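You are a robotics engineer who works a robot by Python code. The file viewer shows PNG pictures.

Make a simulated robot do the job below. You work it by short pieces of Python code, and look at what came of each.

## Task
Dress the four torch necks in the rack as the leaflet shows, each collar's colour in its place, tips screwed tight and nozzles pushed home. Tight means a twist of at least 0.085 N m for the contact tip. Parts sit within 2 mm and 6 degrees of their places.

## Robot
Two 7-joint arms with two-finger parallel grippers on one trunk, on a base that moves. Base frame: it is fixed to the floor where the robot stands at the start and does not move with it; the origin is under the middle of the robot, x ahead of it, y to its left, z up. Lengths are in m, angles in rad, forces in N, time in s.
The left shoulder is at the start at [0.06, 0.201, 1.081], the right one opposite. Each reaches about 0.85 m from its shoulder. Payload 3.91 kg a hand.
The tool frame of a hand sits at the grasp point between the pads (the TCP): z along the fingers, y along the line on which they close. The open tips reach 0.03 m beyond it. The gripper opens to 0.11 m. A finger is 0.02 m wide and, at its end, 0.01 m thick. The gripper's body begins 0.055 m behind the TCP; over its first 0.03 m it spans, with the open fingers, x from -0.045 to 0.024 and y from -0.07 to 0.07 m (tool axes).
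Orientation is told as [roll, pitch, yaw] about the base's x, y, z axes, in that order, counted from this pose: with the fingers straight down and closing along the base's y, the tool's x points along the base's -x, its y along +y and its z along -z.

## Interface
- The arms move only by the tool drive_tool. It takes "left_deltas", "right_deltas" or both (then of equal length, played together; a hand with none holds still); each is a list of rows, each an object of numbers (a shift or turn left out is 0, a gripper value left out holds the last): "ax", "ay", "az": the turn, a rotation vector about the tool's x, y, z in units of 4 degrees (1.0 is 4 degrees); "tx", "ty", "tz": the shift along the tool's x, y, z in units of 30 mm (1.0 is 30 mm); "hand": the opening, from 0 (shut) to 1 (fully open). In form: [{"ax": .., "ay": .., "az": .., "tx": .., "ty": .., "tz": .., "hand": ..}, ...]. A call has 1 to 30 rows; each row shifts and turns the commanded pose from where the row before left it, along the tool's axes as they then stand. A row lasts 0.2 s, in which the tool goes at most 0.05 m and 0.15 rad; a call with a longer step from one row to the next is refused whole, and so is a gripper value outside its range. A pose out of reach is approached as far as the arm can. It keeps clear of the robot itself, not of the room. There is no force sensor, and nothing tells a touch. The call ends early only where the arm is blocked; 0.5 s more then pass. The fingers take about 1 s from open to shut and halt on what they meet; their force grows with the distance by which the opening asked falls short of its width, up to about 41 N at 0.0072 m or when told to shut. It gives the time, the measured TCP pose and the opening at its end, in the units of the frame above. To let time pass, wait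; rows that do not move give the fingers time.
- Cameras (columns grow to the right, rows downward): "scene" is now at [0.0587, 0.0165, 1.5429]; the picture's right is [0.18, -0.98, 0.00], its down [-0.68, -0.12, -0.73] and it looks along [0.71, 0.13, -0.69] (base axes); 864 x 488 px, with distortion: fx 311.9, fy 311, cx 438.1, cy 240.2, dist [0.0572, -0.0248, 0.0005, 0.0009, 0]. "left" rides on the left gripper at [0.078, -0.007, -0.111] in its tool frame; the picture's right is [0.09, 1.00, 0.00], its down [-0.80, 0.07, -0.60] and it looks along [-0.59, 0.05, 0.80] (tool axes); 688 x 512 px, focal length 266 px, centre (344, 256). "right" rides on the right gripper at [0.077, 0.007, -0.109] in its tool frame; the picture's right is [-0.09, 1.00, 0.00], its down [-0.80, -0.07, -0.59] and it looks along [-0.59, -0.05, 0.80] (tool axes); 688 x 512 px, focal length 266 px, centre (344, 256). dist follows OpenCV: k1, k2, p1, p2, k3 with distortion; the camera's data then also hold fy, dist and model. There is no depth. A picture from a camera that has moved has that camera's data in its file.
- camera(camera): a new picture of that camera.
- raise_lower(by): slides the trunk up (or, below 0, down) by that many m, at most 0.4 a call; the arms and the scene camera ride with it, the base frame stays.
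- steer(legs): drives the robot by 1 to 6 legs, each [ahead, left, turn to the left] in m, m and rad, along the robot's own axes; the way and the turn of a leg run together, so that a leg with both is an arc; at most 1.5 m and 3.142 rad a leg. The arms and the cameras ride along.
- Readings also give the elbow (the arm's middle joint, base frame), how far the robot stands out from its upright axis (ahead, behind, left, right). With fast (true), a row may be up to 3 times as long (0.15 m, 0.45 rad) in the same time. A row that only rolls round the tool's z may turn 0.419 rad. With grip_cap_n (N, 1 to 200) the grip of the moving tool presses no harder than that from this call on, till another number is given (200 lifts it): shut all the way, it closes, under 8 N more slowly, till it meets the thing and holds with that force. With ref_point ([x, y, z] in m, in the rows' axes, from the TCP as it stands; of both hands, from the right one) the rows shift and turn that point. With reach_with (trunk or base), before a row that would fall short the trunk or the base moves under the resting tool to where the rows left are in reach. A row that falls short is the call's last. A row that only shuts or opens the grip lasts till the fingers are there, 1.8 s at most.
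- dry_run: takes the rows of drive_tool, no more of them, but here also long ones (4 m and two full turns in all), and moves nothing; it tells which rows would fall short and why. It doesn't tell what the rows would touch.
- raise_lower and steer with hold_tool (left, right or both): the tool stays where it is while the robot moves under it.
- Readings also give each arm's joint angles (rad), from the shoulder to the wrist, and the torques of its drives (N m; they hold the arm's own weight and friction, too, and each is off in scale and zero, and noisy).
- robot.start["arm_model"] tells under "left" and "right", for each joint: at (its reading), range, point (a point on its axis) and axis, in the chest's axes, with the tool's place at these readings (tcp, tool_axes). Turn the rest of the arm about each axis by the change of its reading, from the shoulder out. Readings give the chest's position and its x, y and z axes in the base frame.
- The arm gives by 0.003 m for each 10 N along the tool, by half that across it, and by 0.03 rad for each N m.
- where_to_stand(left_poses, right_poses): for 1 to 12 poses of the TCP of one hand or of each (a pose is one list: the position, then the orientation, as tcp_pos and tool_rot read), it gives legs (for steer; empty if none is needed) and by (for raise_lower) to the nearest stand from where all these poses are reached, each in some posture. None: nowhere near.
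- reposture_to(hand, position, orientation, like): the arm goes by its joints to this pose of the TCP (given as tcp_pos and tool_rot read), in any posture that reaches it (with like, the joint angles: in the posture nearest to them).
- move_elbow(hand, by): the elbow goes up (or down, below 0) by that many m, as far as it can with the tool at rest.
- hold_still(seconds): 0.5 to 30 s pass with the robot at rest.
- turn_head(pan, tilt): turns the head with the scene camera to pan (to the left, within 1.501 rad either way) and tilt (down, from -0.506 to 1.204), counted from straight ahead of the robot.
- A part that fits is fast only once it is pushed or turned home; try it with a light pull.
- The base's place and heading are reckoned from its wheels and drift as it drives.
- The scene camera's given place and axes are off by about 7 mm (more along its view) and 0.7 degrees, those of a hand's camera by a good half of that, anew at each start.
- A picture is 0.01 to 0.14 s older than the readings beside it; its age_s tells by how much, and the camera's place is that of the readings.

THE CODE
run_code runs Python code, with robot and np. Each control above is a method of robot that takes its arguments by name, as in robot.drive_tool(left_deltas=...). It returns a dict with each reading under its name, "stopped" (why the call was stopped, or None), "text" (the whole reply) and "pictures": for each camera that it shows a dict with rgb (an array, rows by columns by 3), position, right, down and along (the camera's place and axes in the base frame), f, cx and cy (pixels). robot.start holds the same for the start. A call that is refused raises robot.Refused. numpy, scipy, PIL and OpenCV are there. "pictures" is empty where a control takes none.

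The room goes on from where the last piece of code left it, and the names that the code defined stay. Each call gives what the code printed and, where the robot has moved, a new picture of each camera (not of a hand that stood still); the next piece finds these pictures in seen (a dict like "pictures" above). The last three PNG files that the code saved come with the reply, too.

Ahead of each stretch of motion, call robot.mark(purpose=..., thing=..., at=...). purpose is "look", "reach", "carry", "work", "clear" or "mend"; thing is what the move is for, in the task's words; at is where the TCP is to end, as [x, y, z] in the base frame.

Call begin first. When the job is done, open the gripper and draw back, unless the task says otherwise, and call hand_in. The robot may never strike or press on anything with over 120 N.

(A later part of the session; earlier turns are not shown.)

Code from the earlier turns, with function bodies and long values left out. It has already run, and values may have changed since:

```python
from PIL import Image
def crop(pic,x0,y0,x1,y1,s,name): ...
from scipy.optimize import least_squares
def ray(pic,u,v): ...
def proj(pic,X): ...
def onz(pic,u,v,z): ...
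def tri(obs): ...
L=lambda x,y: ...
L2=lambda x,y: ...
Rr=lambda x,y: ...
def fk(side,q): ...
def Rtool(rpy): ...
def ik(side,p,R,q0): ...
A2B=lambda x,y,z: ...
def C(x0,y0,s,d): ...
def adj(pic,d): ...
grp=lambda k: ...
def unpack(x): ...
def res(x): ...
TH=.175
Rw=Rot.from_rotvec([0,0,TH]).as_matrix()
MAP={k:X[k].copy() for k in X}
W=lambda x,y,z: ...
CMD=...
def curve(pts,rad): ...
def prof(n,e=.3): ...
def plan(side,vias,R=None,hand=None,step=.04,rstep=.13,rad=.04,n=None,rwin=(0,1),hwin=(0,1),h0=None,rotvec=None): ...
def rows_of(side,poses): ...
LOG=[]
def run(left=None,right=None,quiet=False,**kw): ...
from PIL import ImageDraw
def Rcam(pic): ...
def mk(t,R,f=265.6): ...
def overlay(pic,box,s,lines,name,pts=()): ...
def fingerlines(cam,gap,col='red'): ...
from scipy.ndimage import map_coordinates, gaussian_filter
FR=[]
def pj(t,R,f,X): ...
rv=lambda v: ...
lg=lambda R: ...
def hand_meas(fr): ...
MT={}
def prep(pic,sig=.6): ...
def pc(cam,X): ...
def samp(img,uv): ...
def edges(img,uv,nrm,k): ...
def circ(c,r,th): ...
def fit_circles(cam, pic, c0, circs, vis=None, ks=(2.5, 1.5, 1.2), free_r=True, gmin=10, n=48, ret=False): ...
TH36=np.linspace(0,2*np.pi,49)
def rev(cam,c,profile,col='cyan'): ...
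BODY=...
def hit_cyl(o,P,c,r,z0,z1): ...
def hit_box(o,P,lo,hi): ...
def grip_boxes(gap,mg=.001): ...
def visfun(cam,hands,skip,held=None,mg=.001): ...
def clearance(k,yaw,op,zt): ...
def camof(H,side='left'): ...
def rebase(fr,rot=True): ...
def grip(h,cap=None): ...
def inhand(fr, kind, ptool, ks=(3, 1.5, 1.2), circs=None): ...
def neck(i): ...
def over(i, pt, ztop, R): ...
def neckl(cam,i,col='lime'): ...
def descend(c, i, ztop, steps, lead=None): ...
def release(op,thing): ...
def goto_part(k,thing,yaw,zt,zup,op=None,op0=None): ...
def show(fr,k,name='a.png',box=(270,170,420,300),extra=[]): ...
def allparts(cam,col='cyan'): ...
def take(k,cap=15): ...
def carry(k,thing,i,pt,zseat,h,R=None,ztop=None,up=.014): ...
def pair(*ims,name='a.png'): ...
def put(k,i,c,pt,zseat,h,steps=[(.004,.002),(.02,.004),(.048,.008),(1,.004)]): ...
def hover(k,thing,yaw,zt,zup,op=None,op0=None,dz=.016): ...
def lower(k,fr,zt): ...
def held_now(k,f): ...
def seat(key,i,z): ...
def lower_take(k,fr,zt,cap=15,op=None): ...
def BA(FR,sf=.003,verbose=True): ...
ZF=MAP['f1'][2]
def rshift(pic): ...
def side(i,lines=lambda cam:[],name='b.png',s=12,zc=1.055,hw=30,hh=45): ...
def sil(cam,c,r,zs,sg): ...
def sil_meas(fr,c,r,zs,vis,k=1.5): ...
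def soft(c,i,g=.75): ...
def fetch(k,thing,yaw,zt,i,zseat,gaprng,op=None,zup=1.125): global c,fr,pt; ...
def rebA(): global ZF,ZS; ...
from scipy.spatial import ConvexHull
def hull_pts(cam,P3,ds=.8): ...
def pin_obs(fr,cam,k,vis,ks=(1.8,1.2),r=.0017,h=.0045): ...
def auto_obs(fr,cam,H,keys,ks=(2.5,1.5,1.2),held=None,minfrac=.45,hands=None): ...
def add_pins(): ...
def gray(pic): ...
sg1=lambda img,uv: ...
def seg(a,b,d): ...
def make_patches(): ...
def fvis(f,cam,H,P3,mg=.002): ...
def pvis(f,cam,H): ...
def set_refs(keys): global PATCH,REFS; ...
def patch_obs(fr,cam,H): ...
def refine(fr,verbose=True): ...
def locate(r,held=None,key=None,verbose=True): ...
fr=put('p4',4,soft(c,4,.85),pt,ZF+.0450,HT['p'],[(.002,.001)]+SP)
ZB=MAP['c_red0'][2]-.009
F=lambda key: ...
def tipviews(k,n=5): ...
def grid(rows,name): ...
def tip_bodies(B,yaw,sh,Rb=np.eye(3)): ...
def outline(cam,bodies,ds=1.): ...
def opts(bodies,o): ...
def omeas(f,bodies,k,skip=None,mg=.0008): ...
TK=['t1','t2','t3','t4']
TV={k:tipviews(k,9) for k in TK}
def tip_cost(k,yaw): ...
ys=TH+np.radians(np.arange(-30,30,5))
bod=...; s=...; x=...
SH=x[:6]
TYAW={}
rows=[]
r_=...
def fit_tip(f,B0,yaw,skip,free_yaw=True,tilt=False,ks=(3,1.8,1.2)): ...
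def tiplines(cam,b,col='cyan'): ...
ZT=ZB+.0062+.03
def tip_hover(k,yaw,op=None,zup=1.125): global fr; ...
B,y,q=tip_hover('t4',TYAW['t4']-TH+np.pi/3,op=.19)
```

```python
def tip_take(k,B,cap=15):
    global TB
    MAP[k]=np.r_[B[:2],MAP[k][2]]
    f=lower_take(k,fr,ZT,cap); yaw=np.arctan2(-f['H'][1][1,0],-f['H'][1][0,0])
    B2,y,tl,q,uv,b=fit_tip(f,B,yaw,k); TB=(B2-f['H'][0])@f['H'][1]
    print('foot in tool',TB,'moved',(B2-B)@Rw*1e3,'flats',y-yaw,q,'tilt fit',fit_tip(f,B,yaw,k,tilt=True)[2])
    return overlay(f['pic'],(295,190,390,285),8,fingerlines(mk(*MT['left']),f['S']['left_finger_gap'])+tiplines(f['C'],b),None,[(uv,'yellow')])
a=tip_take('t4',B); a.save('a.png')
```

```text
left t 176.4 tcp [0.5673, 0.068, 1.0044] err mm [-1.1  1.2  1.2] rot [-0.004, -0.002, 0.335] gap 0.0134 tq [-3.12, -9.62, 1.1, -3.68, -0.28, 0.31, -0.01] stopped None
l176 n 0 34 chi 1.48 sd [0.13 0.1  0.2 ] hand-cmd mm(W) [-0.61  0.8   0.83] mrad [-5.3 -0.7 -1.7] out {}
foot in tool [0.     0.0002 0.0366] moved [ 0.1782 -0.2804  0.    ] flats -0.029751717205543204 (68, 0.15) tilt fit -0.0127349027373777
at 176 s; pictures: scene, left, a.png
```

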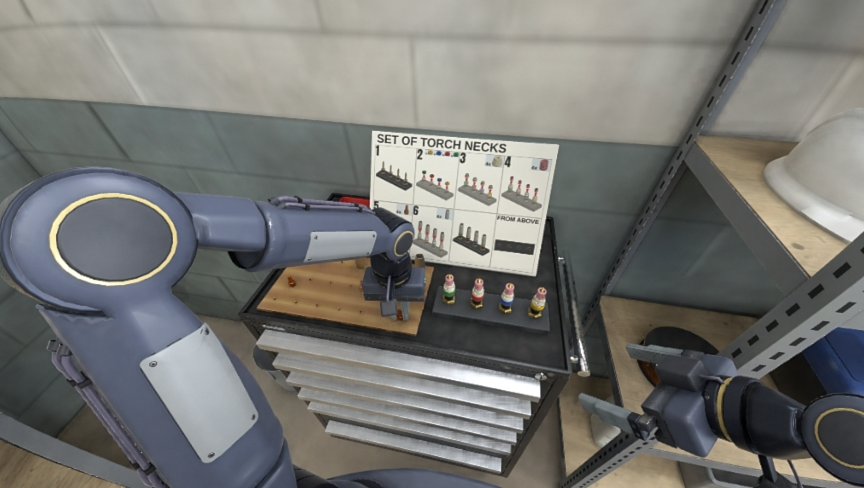

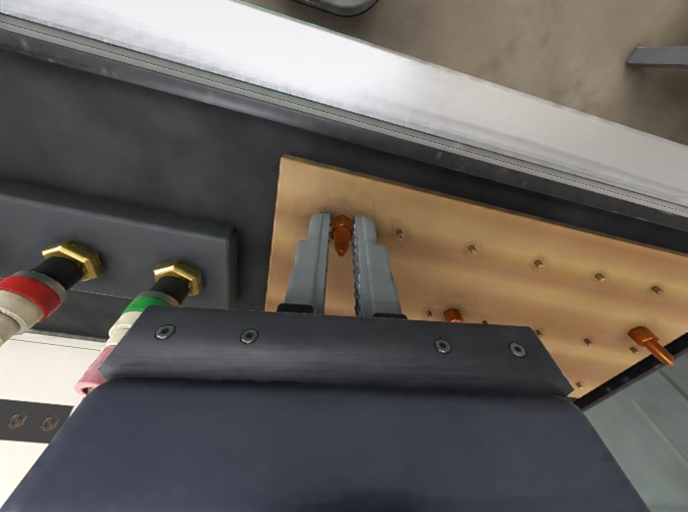

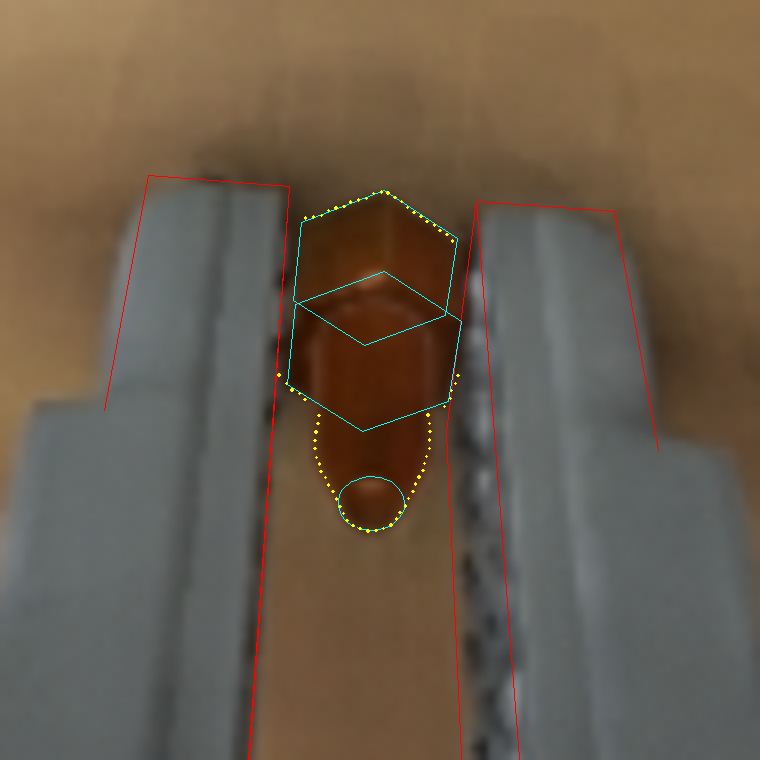

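```python
ZSTUD=ZF+.054
def hyaw(f): return np.arctan2(-f['H'][1][1,0],-f['H'][1][0,0])
def tip_state(r,k,i,tilt=False,box=(300,160,386,290),dyaw=0):
    global fr,Bn
    fr=locate(r,held=(k,TB-[0,0,SH[5]])); FR.append(fr); B0=fr['H'][0]+fr['H'][1]@TB
    Bn,y,tl,q,uv,b=fit_tip(fr,B0,hyaw(fr)+dyaw,k,tilt=tilt)
    print('foot off axis mm (W)',((Bn-neck(i))@Rw*1e3)[:2].round(2),'above flange',round((Bn[2]-ZF)*1e3,2),'slip in tool',((Bn-B0)@fr['H'][1]*1e3).round(2),'flats',round(y-hyaw(fr),3),q)
    ax_=np.r_[neck(i)[:2],ZF]; nl=lambda cam:rev(cam,ax_,[(.008,.0452),(.0025,.045),(.0025,.0535)],'lime')
    a=overlay(fr['pic'],box,7,tiplines(fr['C'],b)+nl(fr['C']),None,[(uv,'yellow')])
    _,b_=side(i,lambda cam:tiplines(cam,b)[1:]+nl(cam)[:1],None,s=14,zc=1.065,hw=24,hh=32); pair(a,b_)
def tip_carry(k,i,yaw=0):
    R=Rtool([0,0,TH+yaw]); tg=np.r_[neck(i)[:2],ZSTUD+.003]-R@TB; p=CMD['left'][0]
    robot.mark(purpose='carry',thing='contact tip',at=[float(tg[0]),float(tg[1]),float(tg[2]-.008)])
    r=run(left=plan('left',[[p[0],p[1],tg[2]+.016],[tg[0],tg[1],tg[2]+.016],tg],R=R,rad=[.04,.016],step=.04,rwin=(.15,.8)))
    tip_state(r,k,i)
tip_carry('t4',4)
```

```text
left t 180.2 tcp [0.6718, -0.1911, 1.1036] err mm [-0.7  0.4  1.1] rot [0.0, 0.0, 0.175] gap 0.0134 tq [-4.57, -16.39, 2.26, -5.75, -0.01, -0.14, -0.02] stopped None
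l180 n 5 38 chi 1.33 sd [0.15 0.15 0.2 ] hand-cmd mm(W) [-0.45  0.96  0.86] mrad [-1.7  1.4  0.8] out {'P1': [-0.8, 0.4], 'P2': [-0.9, 0.1]}
foot off axis mm (W) [-0.38  0.79] above flange 57.86 slip in tool [-0.12 -0.11  0.  ] flats -0.076 (76, 0.17)
at 180 s; pictures: scene, left, a.png
```

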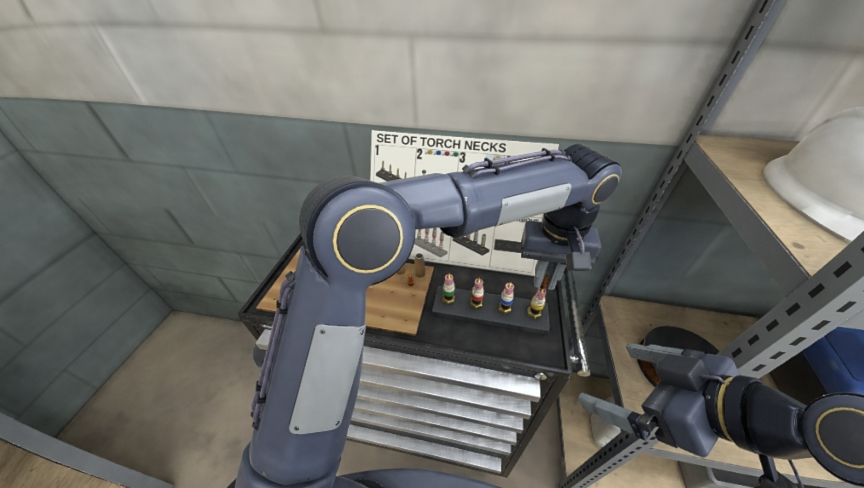

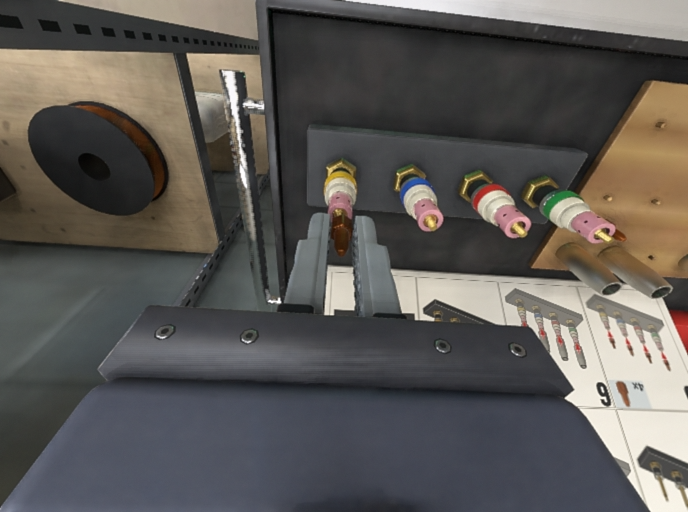

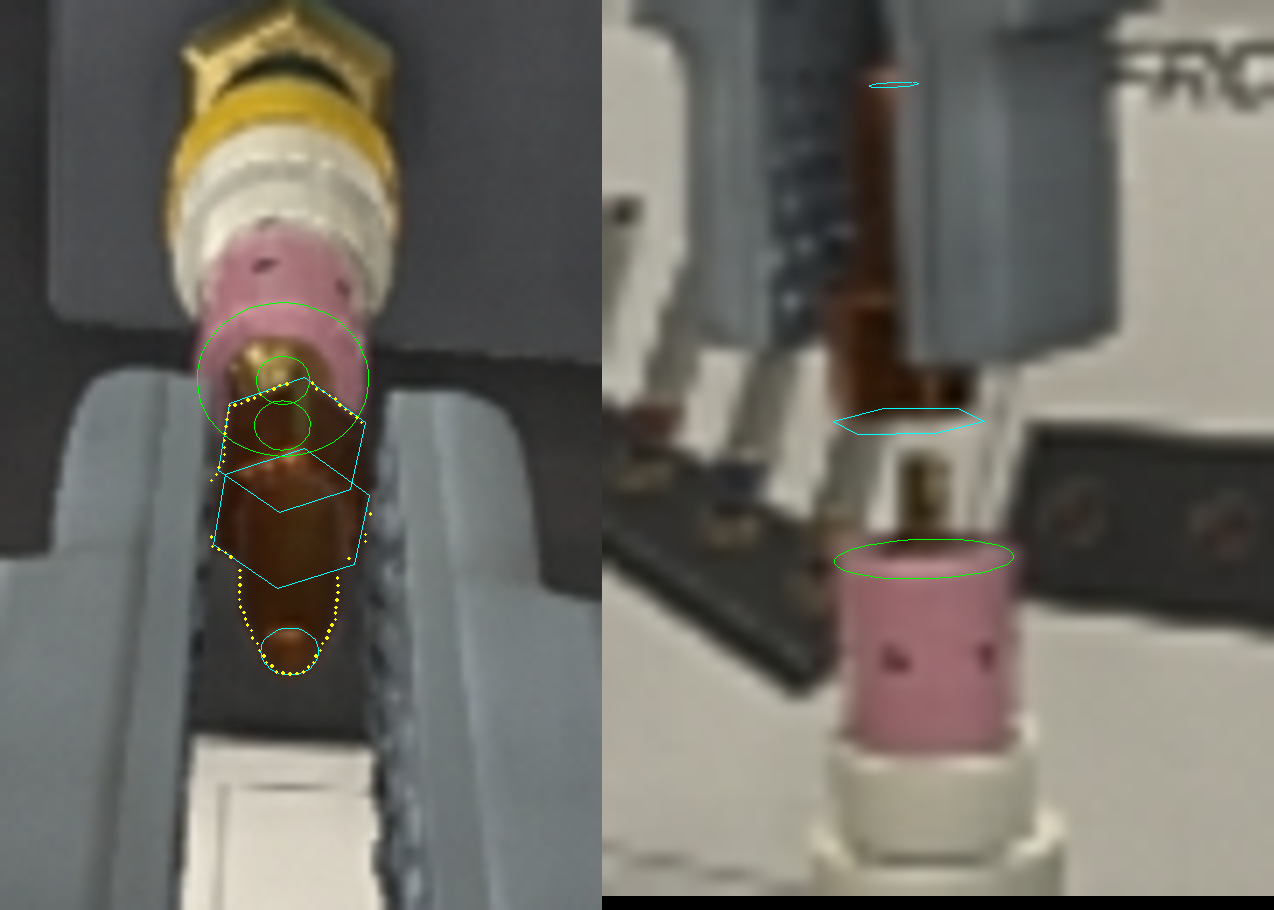

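```python
def side_pic(n=4):
    ps=[robot.camera(camera='right')['pictures']['right'] for _ in range(n)]; pic=dict(ps[0]); pic['rgb']=np.mean([np.asarray(p['rgb'],float) for p in ps],0); print('noise',np.std(np.asarray(ps[0]['rgb'],float)-np.asarray(ps[-1]['rgb'],float)).round(1)) if n>1 else 0; return pic
def side_profile(pic,i,zs,half=.012):
    cam=FR[7]['C']; sh=rshift(pic); c=neck(i); d=c[:2]-cam['position'][:2]; d/=np.linalg.norm(d); n_=np.array([-d[1],d[0],0]); s=np.arange(-half,half+1e-9,.0001)
    img=np.asarray(pic['rgb'],float); P=np.array([np.r_[c[:2],z]+s[:,None]*n_ for z in zs]); uv=pc(cam,P.reshape(-1,3))+sh
    out=np.stack([map_coordinates(img[...,ch],[uv[:,1]-.5,uv[:,0]-.5],order=3) for ch in range(3)],-1).reshape(len(zs),len(s),3)
    return s*1e3,out,n_@Rw
pic=side_pic()
def peaks(s,row):
    g=np.linalg.norm(np.gradient(gaussian_filter(row,(3,0)),axis=0),axis=1)*10; j=[k for k in range(1,len(s)-1) if g[k]>g[k-1] and g[k]>=g[k+1] and g[k]>8]; return [(round(float(s[k]),1),int(g[k])) for k in j]
for nm,a,b in(('black',-.02,-.008),('collar',.003,.007),('white lo',.012,.016),('white up',.021,.025),('pink',.039,.043),('stud',.049,.053),('hex',.0595,.0625),('stem',.074,.081)):
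    s,o,n_=side_profile(pic,4,ZF+np.linspace(a,b,8),.015); print(nm,peaks(s,o.mean(0)))
print(n_, 'predicted',((Bn-neck(4))@Rw*1e3)@n_*1)
s,o,_=side_profile(pic,4,ZF+np.arange(.095,.02,-.0001),.02); im=Image.fromarray(np.clip(o[:,::-1],0,255).astype(np.uint8)).resize((600,1125)); d=ImageDraw.Draw(im); d.line([300,0,300,1125],fill='lime'); im.save('a.png')
```

```text
noise 1.1
black [(-9.0, 26), (8.8, 36)]
collar [(-12.2, 57), (6.7, 8), (13.1, 54)]
white lo [(-13.2, 8), (-11.4, 59), (-9.5, 13), (-5.3, 9), (6.4, 8), (9.3, 16), (11.5, 26)]
white up [(-10.8, 12), (-9.1, 42), (-7.2, 8), (6.7, 13), (9.3, 30)]
pink [(-10.2, 18), (-8.5, 10), (-7.0, 14), (-5.3, 11), (6.1, 8), (7.8, 58)]
stud [(-10.6, 10), (-7.9, 104), (-5.8, 17), (-4.2, 33), (-2.6, 89), (-0.5, 50), (2.0, 141), (4.3, 77), (7.2, 10), (9.7, 73), (11.6, 22), (13.6, 68)]
hex [(-9.3, 33), (-7.2, 22), (-5.4, 112), (-2.2, 38), (-0.4, 35), (5.7, 48), (7.9, 96), (10.6, 55), (13.7, 11), (14.7, 9)]
stem [(-8.8, 19), (-6.4, 9), (-2.8, 25), (-1.1, 25), (1.1, 64), (4.8, 19), (8.9, 18), (12.3, 39)]
[-0.5946  0.804   0.    ] predicted 0.8614812401146916
at 180 s; pictures: a.png
```

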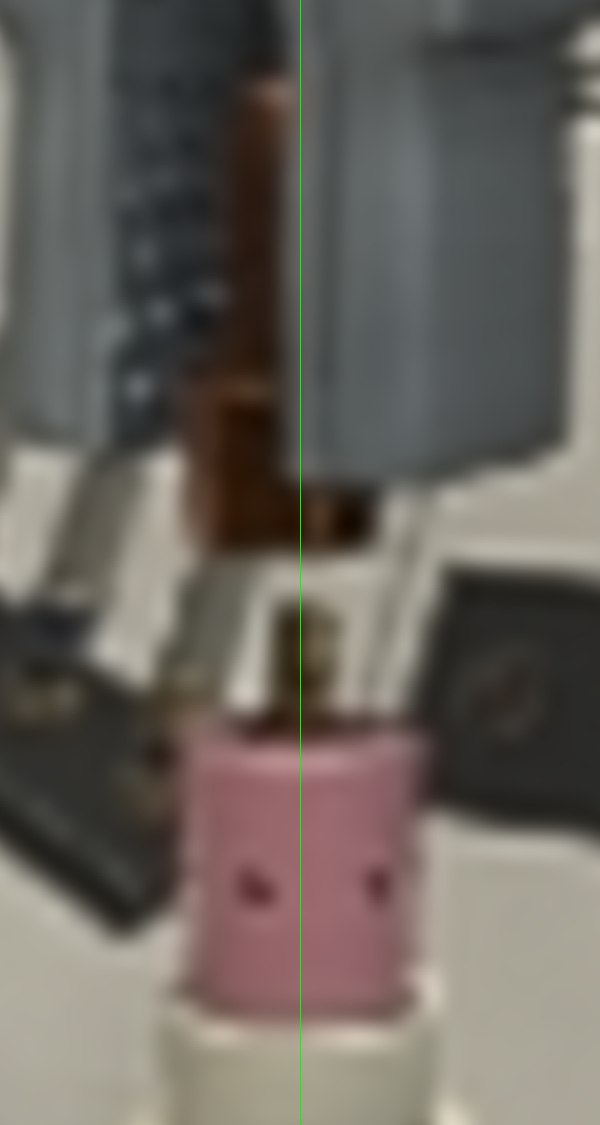

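```python
def side_off(i,zb):
    pic=side_pic(3)
    for nm,a,b in(('pink',.039,.043),('stud',.048,.052),('hex',zb+.0015,zb+.0045)):
        s,o,n_=side_profile(pic,i,ZF+np.linspace(a,b,8),.011); print(nm,peaks(s,o.mean(0)))
    print('hand camera says',round(((Bn-neck(i))@Rw*1e3)@n_,2),n_)
    s,o,_=side_profile(pic,i,ZF+np.arange(.095,.02,-.0001),.02); im=Image.fromarray(np.clip(o[:,::-1],0,255).astype(np.uint8)).resize((480,900)); d=ImageDraw.Draw(im); d.line([240,0,240,900],fill='lime')
    for z in range(30,95,5): d.line([0,(95-z)*12,14,(95-z)*12],fill='lime'); d.text((16,(95-z)*12-5),str(z),fill='lime')
    pair(Image.open('a.png').copy(),im)
p,R=CMD['left']; d=Rw@np.array([.00072,-.0008,0])
r=run(left=[(p+d*.7+[0,0,-.001],R,None),(p+d+[0,0,-.0025],R,None)])
tip_state(r,'t4',4); side_off(4,Bn[2]-ZF)
```

```text
left t 180.8 tcp [0.6735, -0.1931, 1.0992] err mm [ 0.2 -0.9 -0.8] rot [0.0, 0.0, 0.175] gap 0.0134 tq [-4.7, -16.42, 2.09, -5.92, 0.0, -0.09, -0.01] stopped None
l181 n 4 37 chi 1.54 sd [0.16 0.13 0.18] hand-cmd mm(W) [-0.62  0.25  0.53] mrad [0.  1.9 1.4] out {'P1': [-0.7, 0.2], 'P2': [-0.5, 0.2], 'P3': [-0.2, 0.4]}
foot off axis mm (W) [ 0.08 -0.77] above flange 55.03 slip in tool [-0.06 -0.22 -0.  ] flats -0.055 (82, 0.2)
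noise 5.7
pink [(-10.1, 19), (-5.3, 11), (7.9, 48)]
stud [(-10.3, 12), (-7.7, 101), (-5.3, 25), (-4.0, 35), (-1.7, 107), (2.1, 146), (4.6, 87), (7.8, 21), (9.8, 73)]
hex [(-9.3, 45), (-6.9, 105), (-3.3, 29), (-1.5, 20), (6.8, 104)]
hand camera says -0.67 [-0.5946  0.804   0.    ]
at 181 s; pictures: scene, a.png
```

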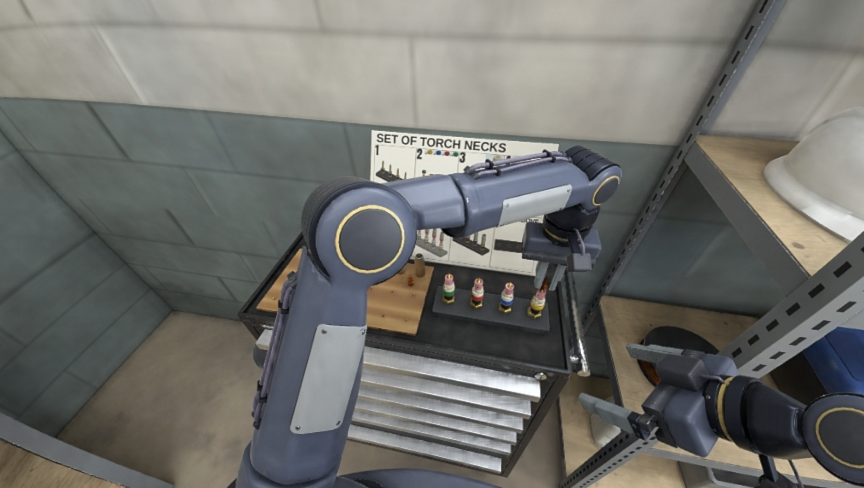

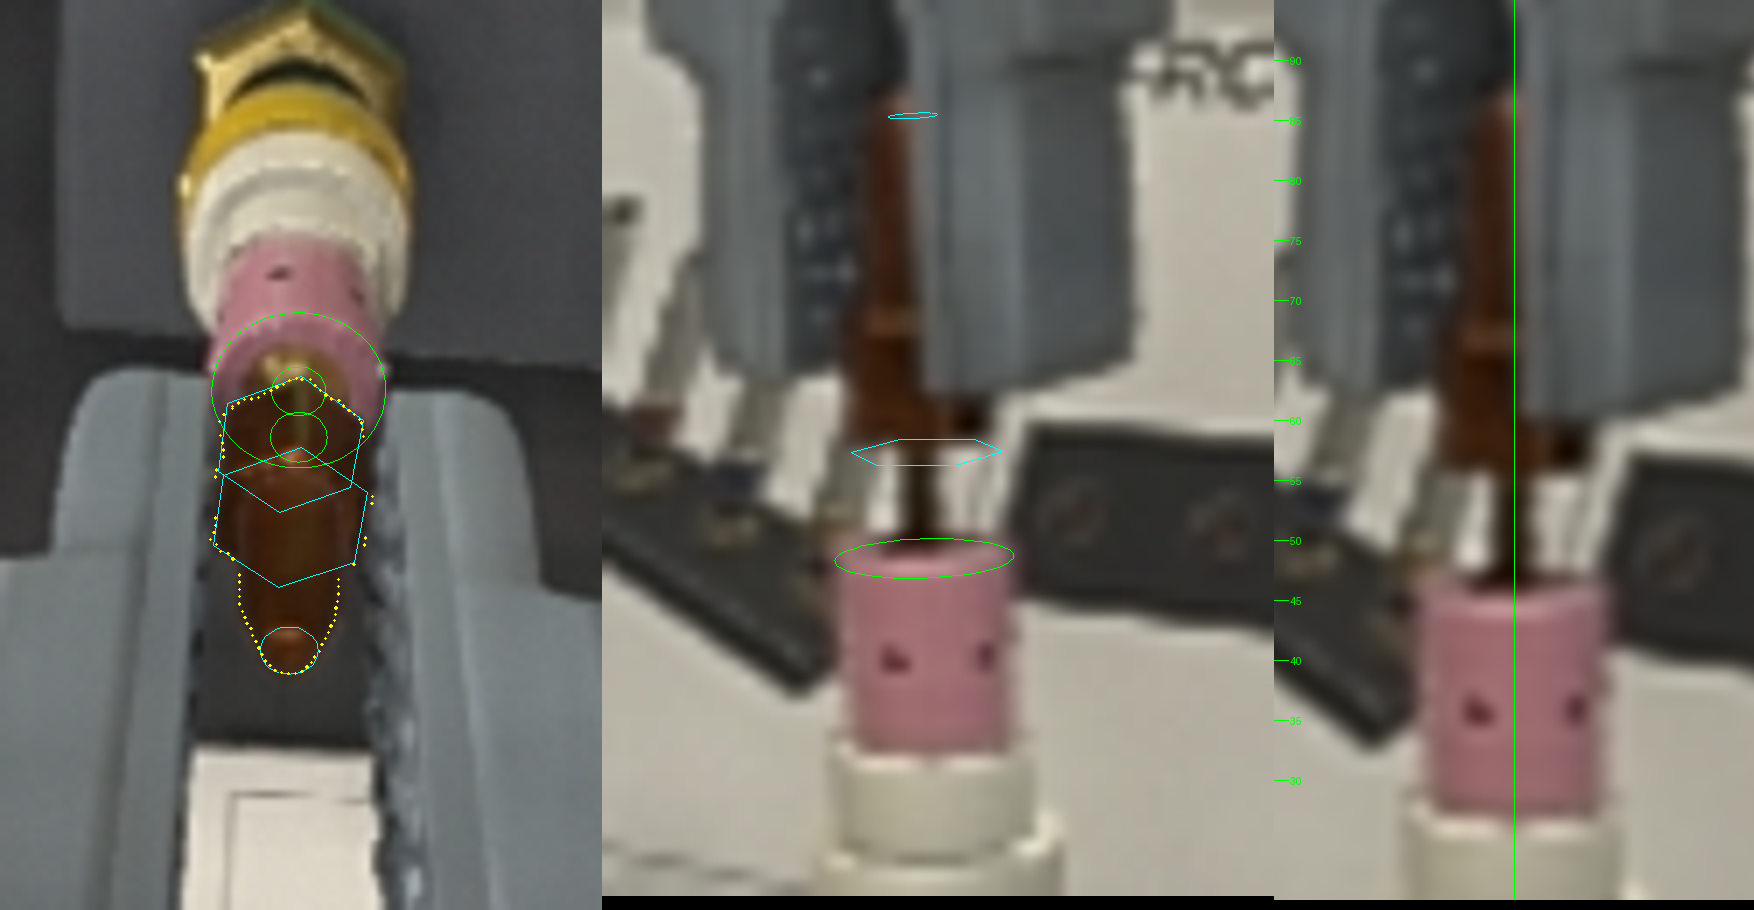

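```python
p,R=CMD['left']; d=Rw@np.array([0,.0004,0])
r=run(left=[(p+d+[0,0,-.0007],R,None),(p+d+[0,0,-.002],R,None),(p+d+[0,0,-.0035],R,None)])
tip_state(r,'t4',4); side_off(4,Bn[2]-ZF)
```

```text
left t 181.6 tcp [0.6727, -0.191, 1.0984] err mm [-0.6  0.8  1.9] rot [0.0, 0.0, 0.175] gap 0.0134 tq [-4.8, -15.91, 2.16, -5.83, -0.03, -0.12, -0.01] stopped None
l182 n 4 38 chi 1.41 sd [0.18 0.2  0.27] hand-cmd mm(W) [-1.2   0.42  1.66] mrad [-2.6  2.1  0.6] out {'n3': [0.4, -0.2], 'P1': [-0.8, 0.1], 'P2': [-0.9, 0.1]}
foot off axis mm (W) [-0.54 -0.18] above flange 52.66 slip in tool [-0.01 -0.11  0.  ] flats -0.104 (60, 0.14)
noise 1.4
pink [(-10.2, 18), (-8.5, 14), (-5.4, 12), (7.8, 53)]
stud [(-10.4, 11), (-7.8, 102), (-5.4, 23), (-4.1, 24), (-2.3, 99), (2.1, 136), (4.6, 87), (7.7, 18), (9.7, 67)]
hex [(-9.1, 93), (-6.5, 105), (-3.2, 19), (-1.0, 12), (4.6, 23), (7.9, 84), (9.9, 8)]
hand camera says 0.18 [-0.5946  0.804   0.    ]
at 182 s; pictures: scene, left, a.png
```

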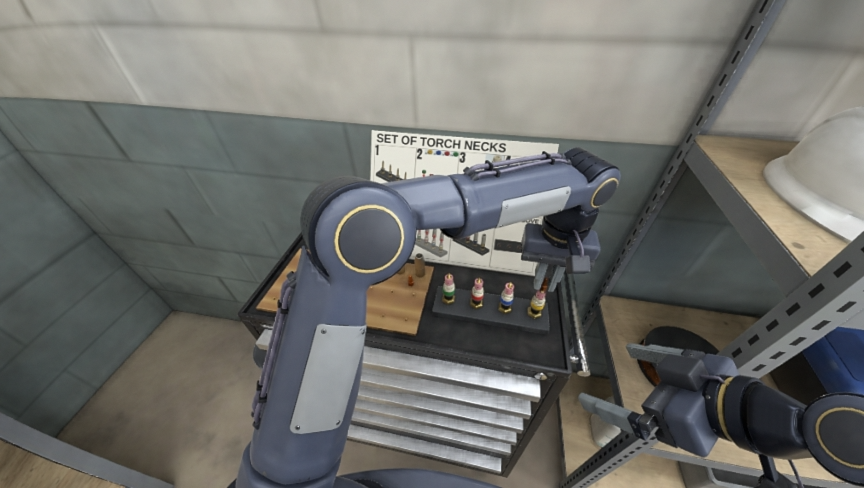

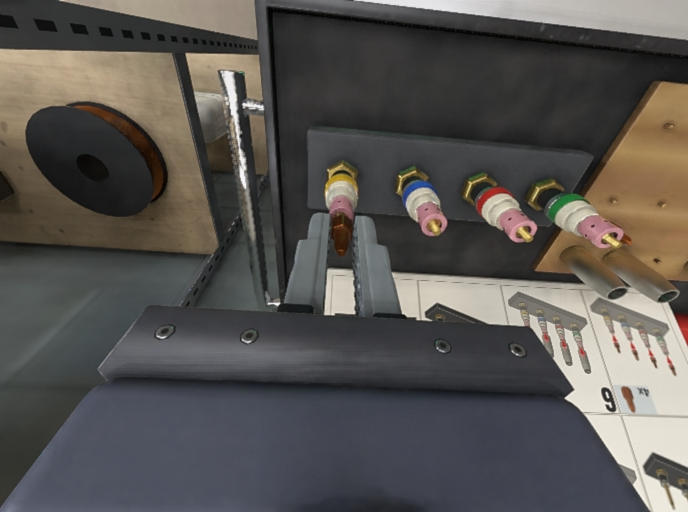

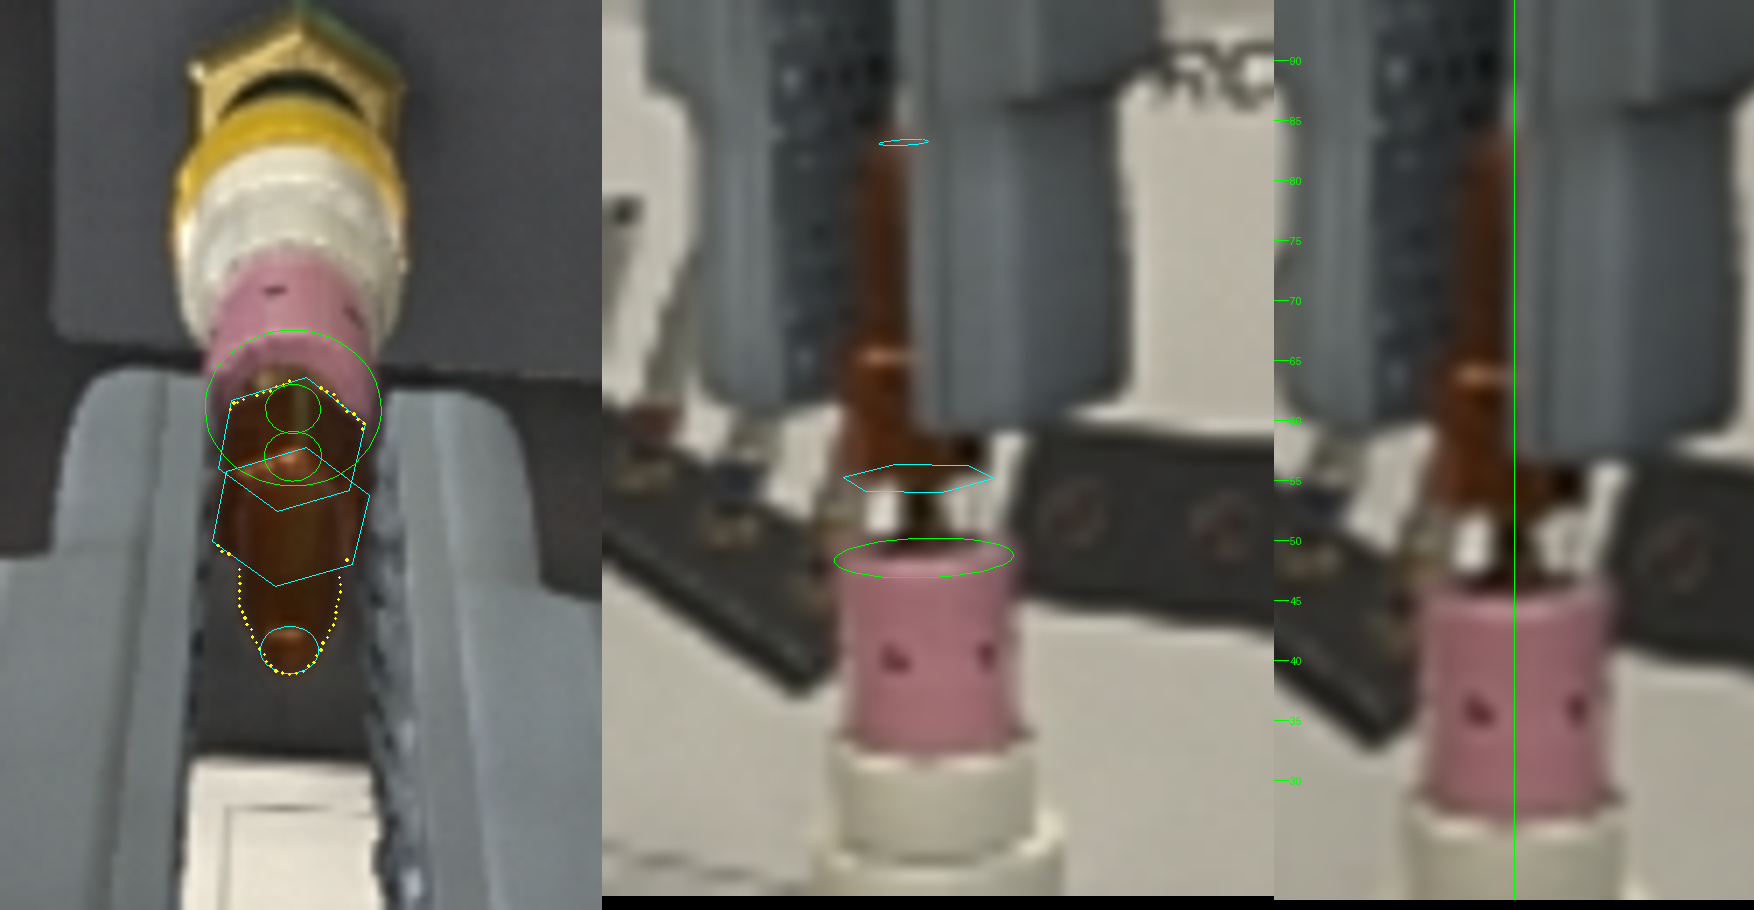

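```python
p,R=CMD['left']; d=Rw@np.array([.0002,0,0])
r=run(left=[(p+d+[0,0,-z],R,None) for z in(.0013,.0027,.004,.004)])
tip_state(r,'t4',4); side_off(4,Bn[2]-ZF)
```

```text
left t 182.5 tcp [0.6734, -0.1914, 1.093] err mm [-0.1  0.4  0.5] rot [-0.001, 0.0, 0.177] gap 0.0134 tq [-5.35, -14.44, 1.92, -5.54, 0.02, 0.08, 0.01] stopped None
l182 n 4 36 chi 1.33 sd [0.19 0.15 0.23] hand-cmd mm(W) [-0.76  0.21  1.39] mrad [-0.9  2.4  2. ] out {'P1': [-0.7, 0.1], 'P2': [-0.7, 0.2], 'P3': [0.0, 0.5]}
foot off axis mm (W) [-0.03 -0.4 ] above flange 48.39 slip in tool [ 0.1  -0.18  0.  ] flats -0.045 (74, 0.16)
noise 2.7
pink [(-10.1, 21), (-8.3, 13), (-6.7, 9), (-5.1, 11), (6.2, 10), (7.9, 64)]
stud [(-10.3, 9), (-7.9, 81), (-5.9, 67), (-2.7, 21), (-1.2, 19), (4.9, 41), (7.7, 14), (9.8, 66)]
hex [(-8.0, 82), (-6.2, 98), (-2.9, 30), (-1.2, 26), (4.9, 41), (7.1, 8), (9.6, 81)]
hand camera says -0.31 [-0.5946  0.804   0.    ]
at 183 s; pictures: scene, left, a.png
```

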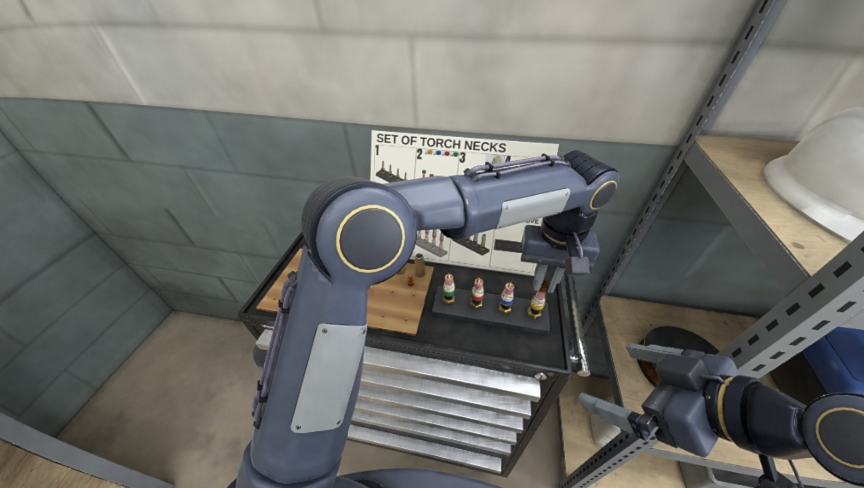

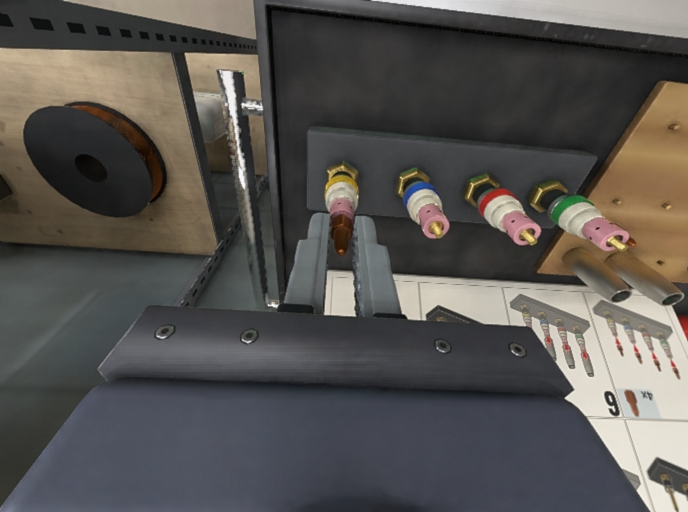

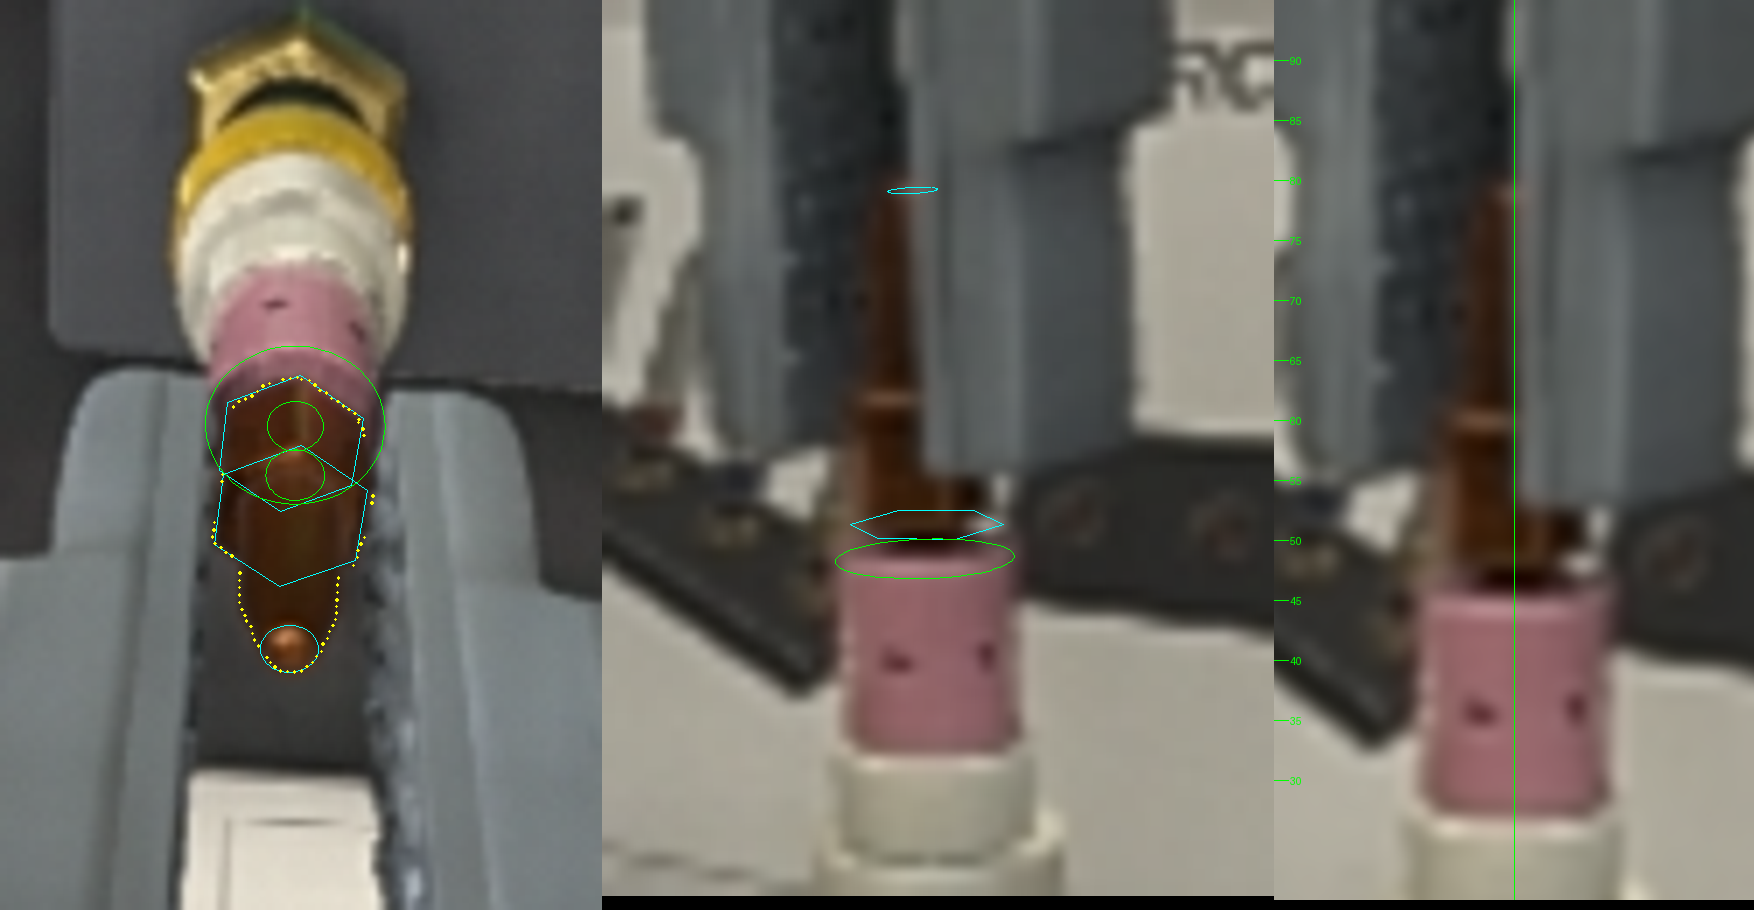

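```python
p,R=CMD['left']
r=run(left=[(p+[0,0,-z],R,None) for z in(.0013,.0025,.0025)])
tip_state(r,'t4',4); side_off(4,Bn[2]-ZF)
```

```text
left t 183.2 tcp [0.6734, -0.1914, 1.0929] err mm [-0.1  0.4  2.9] rot [0.0, 0.0, 0.177] gap 0.0134 tq [-4.77, -12.31, 1.87, -4.31, 0.16, -0.09, -0.01] stopped None
l183 n 3 37 chi 1.37 sd [0.15 0.13 0.2 ] hand-cmd mm(W) [-0.78  0.38  3.94] mrad [-1.   1.4  2.6] out {'P1': [-1.1, 0.2], 'P2': [-0.9, -0.0]}
foot off axis mm (W) [ 0.09 -0.27] above flange 48.44 slip in tool [-0.   -0.21  0.  ] flats -0.06 (69, 0.11)
noise 3.9
pink [(-9.8, 21), (-7.9, 15), (-5.3, 10), (6.4, 13), (8.1, 74)]
stud [(-8.1, 33), (-5.7, 35), (3.9, 35), (6.3, 23), (10.0, 55)]
hex [(-8.6, 40), (-6.1, 46), (-1.0, 10), (6.0, 35), (9.4, 68)]
hand camera says -0.27 [-0.5946  0.804   0.    ]
at 183 s; pictures: scene, a.png
```

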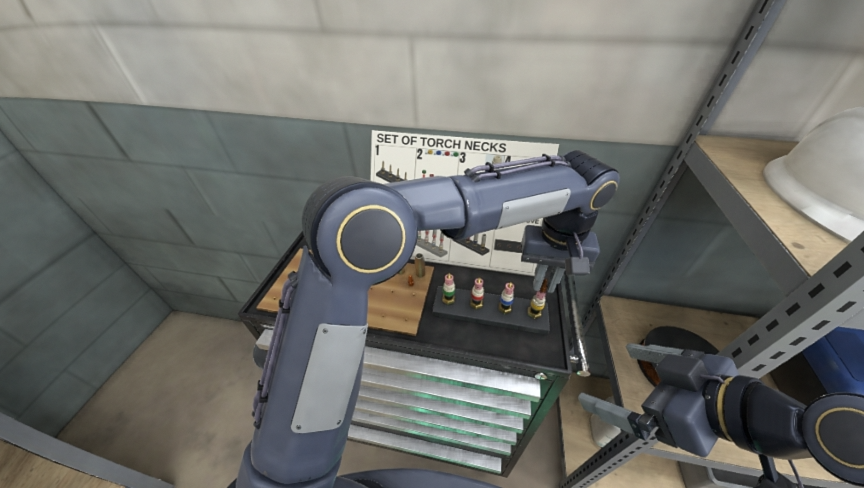

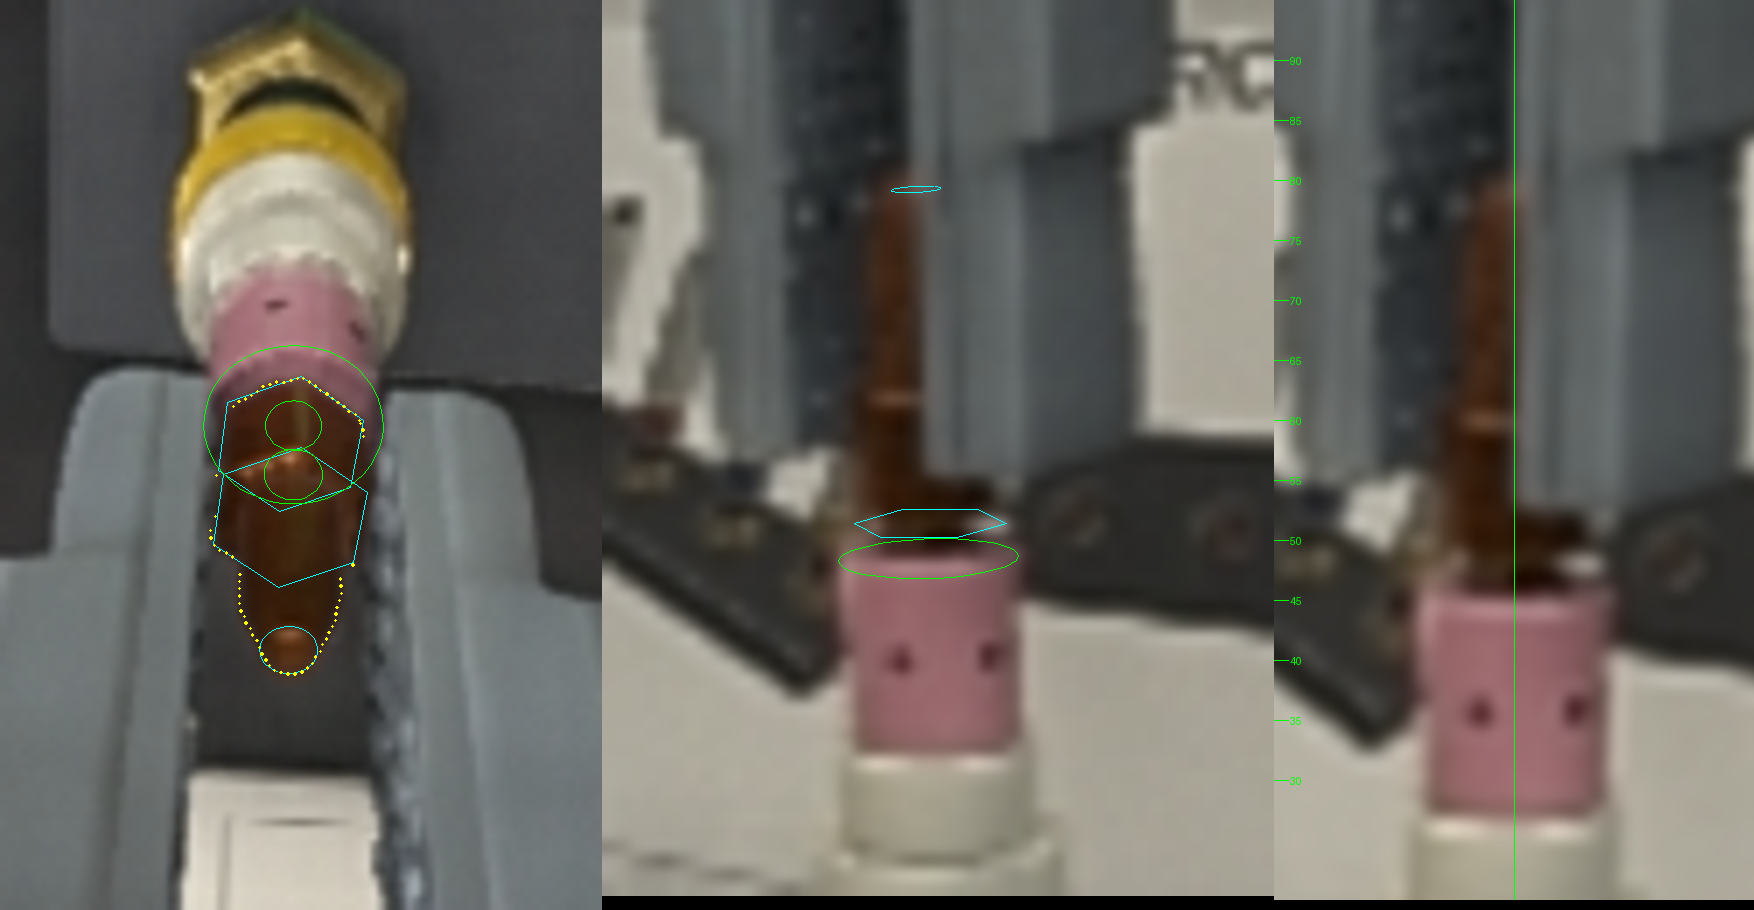

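```python
def twist_poses(ang,dz=0,rstep=.4,hand=None,e=.2):
    p,R=CMD['left']; lim=rstep if dz==0 and hand is None else .145
    for n in range(1,31):
        f=prof(n,e)
        if np.diff(np.r_[0,f]).max()*abs(ang)<=lim: break
    return [(p+R[:,2]*dz*t,R@rv([0,0,ang*t]),hand) for t in f]
ps=twist_poses(3.665); print(len(ps),robot.dry_run(left_deltas=rows_of('left',ps))['text'])
robot.mark(purpose='work',thing='contact tip',at=[float(v) for v in CMD['left'][0]])
r=run(left=ps); print(r['left_joint angles'])
def side_img(i,z0=.02,z1=.095,n=2,s=12):
    pic=side_pic(n); _,o,_=side_profile(pic,i,ZF+np.arange(z1,z0,-.0001),.025); im=Image.fromarray(np.clip(o[:,::-1],0,255).astype(np.uint8)).resize((50*s,int((z1-z0)*1e3*s))); d=ImageDraw.Draw(im)
    for z in range(int(z0*1e3)+5,int(z1*1e3),5): y=(z1*1e3-z)*s; d.line([0,y,14,y],fill='lime'); d.line([im.width-14,y,im.width,y],fill='lime'); d.text((16,y-5),str(z),fill='lime')
    return im
def hand_img(r,box=(300,165,386,290),s=7): return overlay(r['pictures'].get('left') or robot.camera(camera='left')['pictures']['left'],box,s,[],None)
pair(hand_img(r),side_img(4))
```

```text
11 every row is in reach
left t 185.8 tcp [0.6725, -0.1925, 1.091] err mm [-1.  -0.7  1. ] rot [-0.007, 0.005, 2.799] gap 0.0134 tq [-5.14, -14.15, 4.08, -3.51, 0.0, 0.03, -0.01] stopped None
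[-0.3, 0.997, 0.887, 1.154, -0.897, 1.62, -2.519]
noise 2.4
at 186 s; pictures: scene, left, a.png
```

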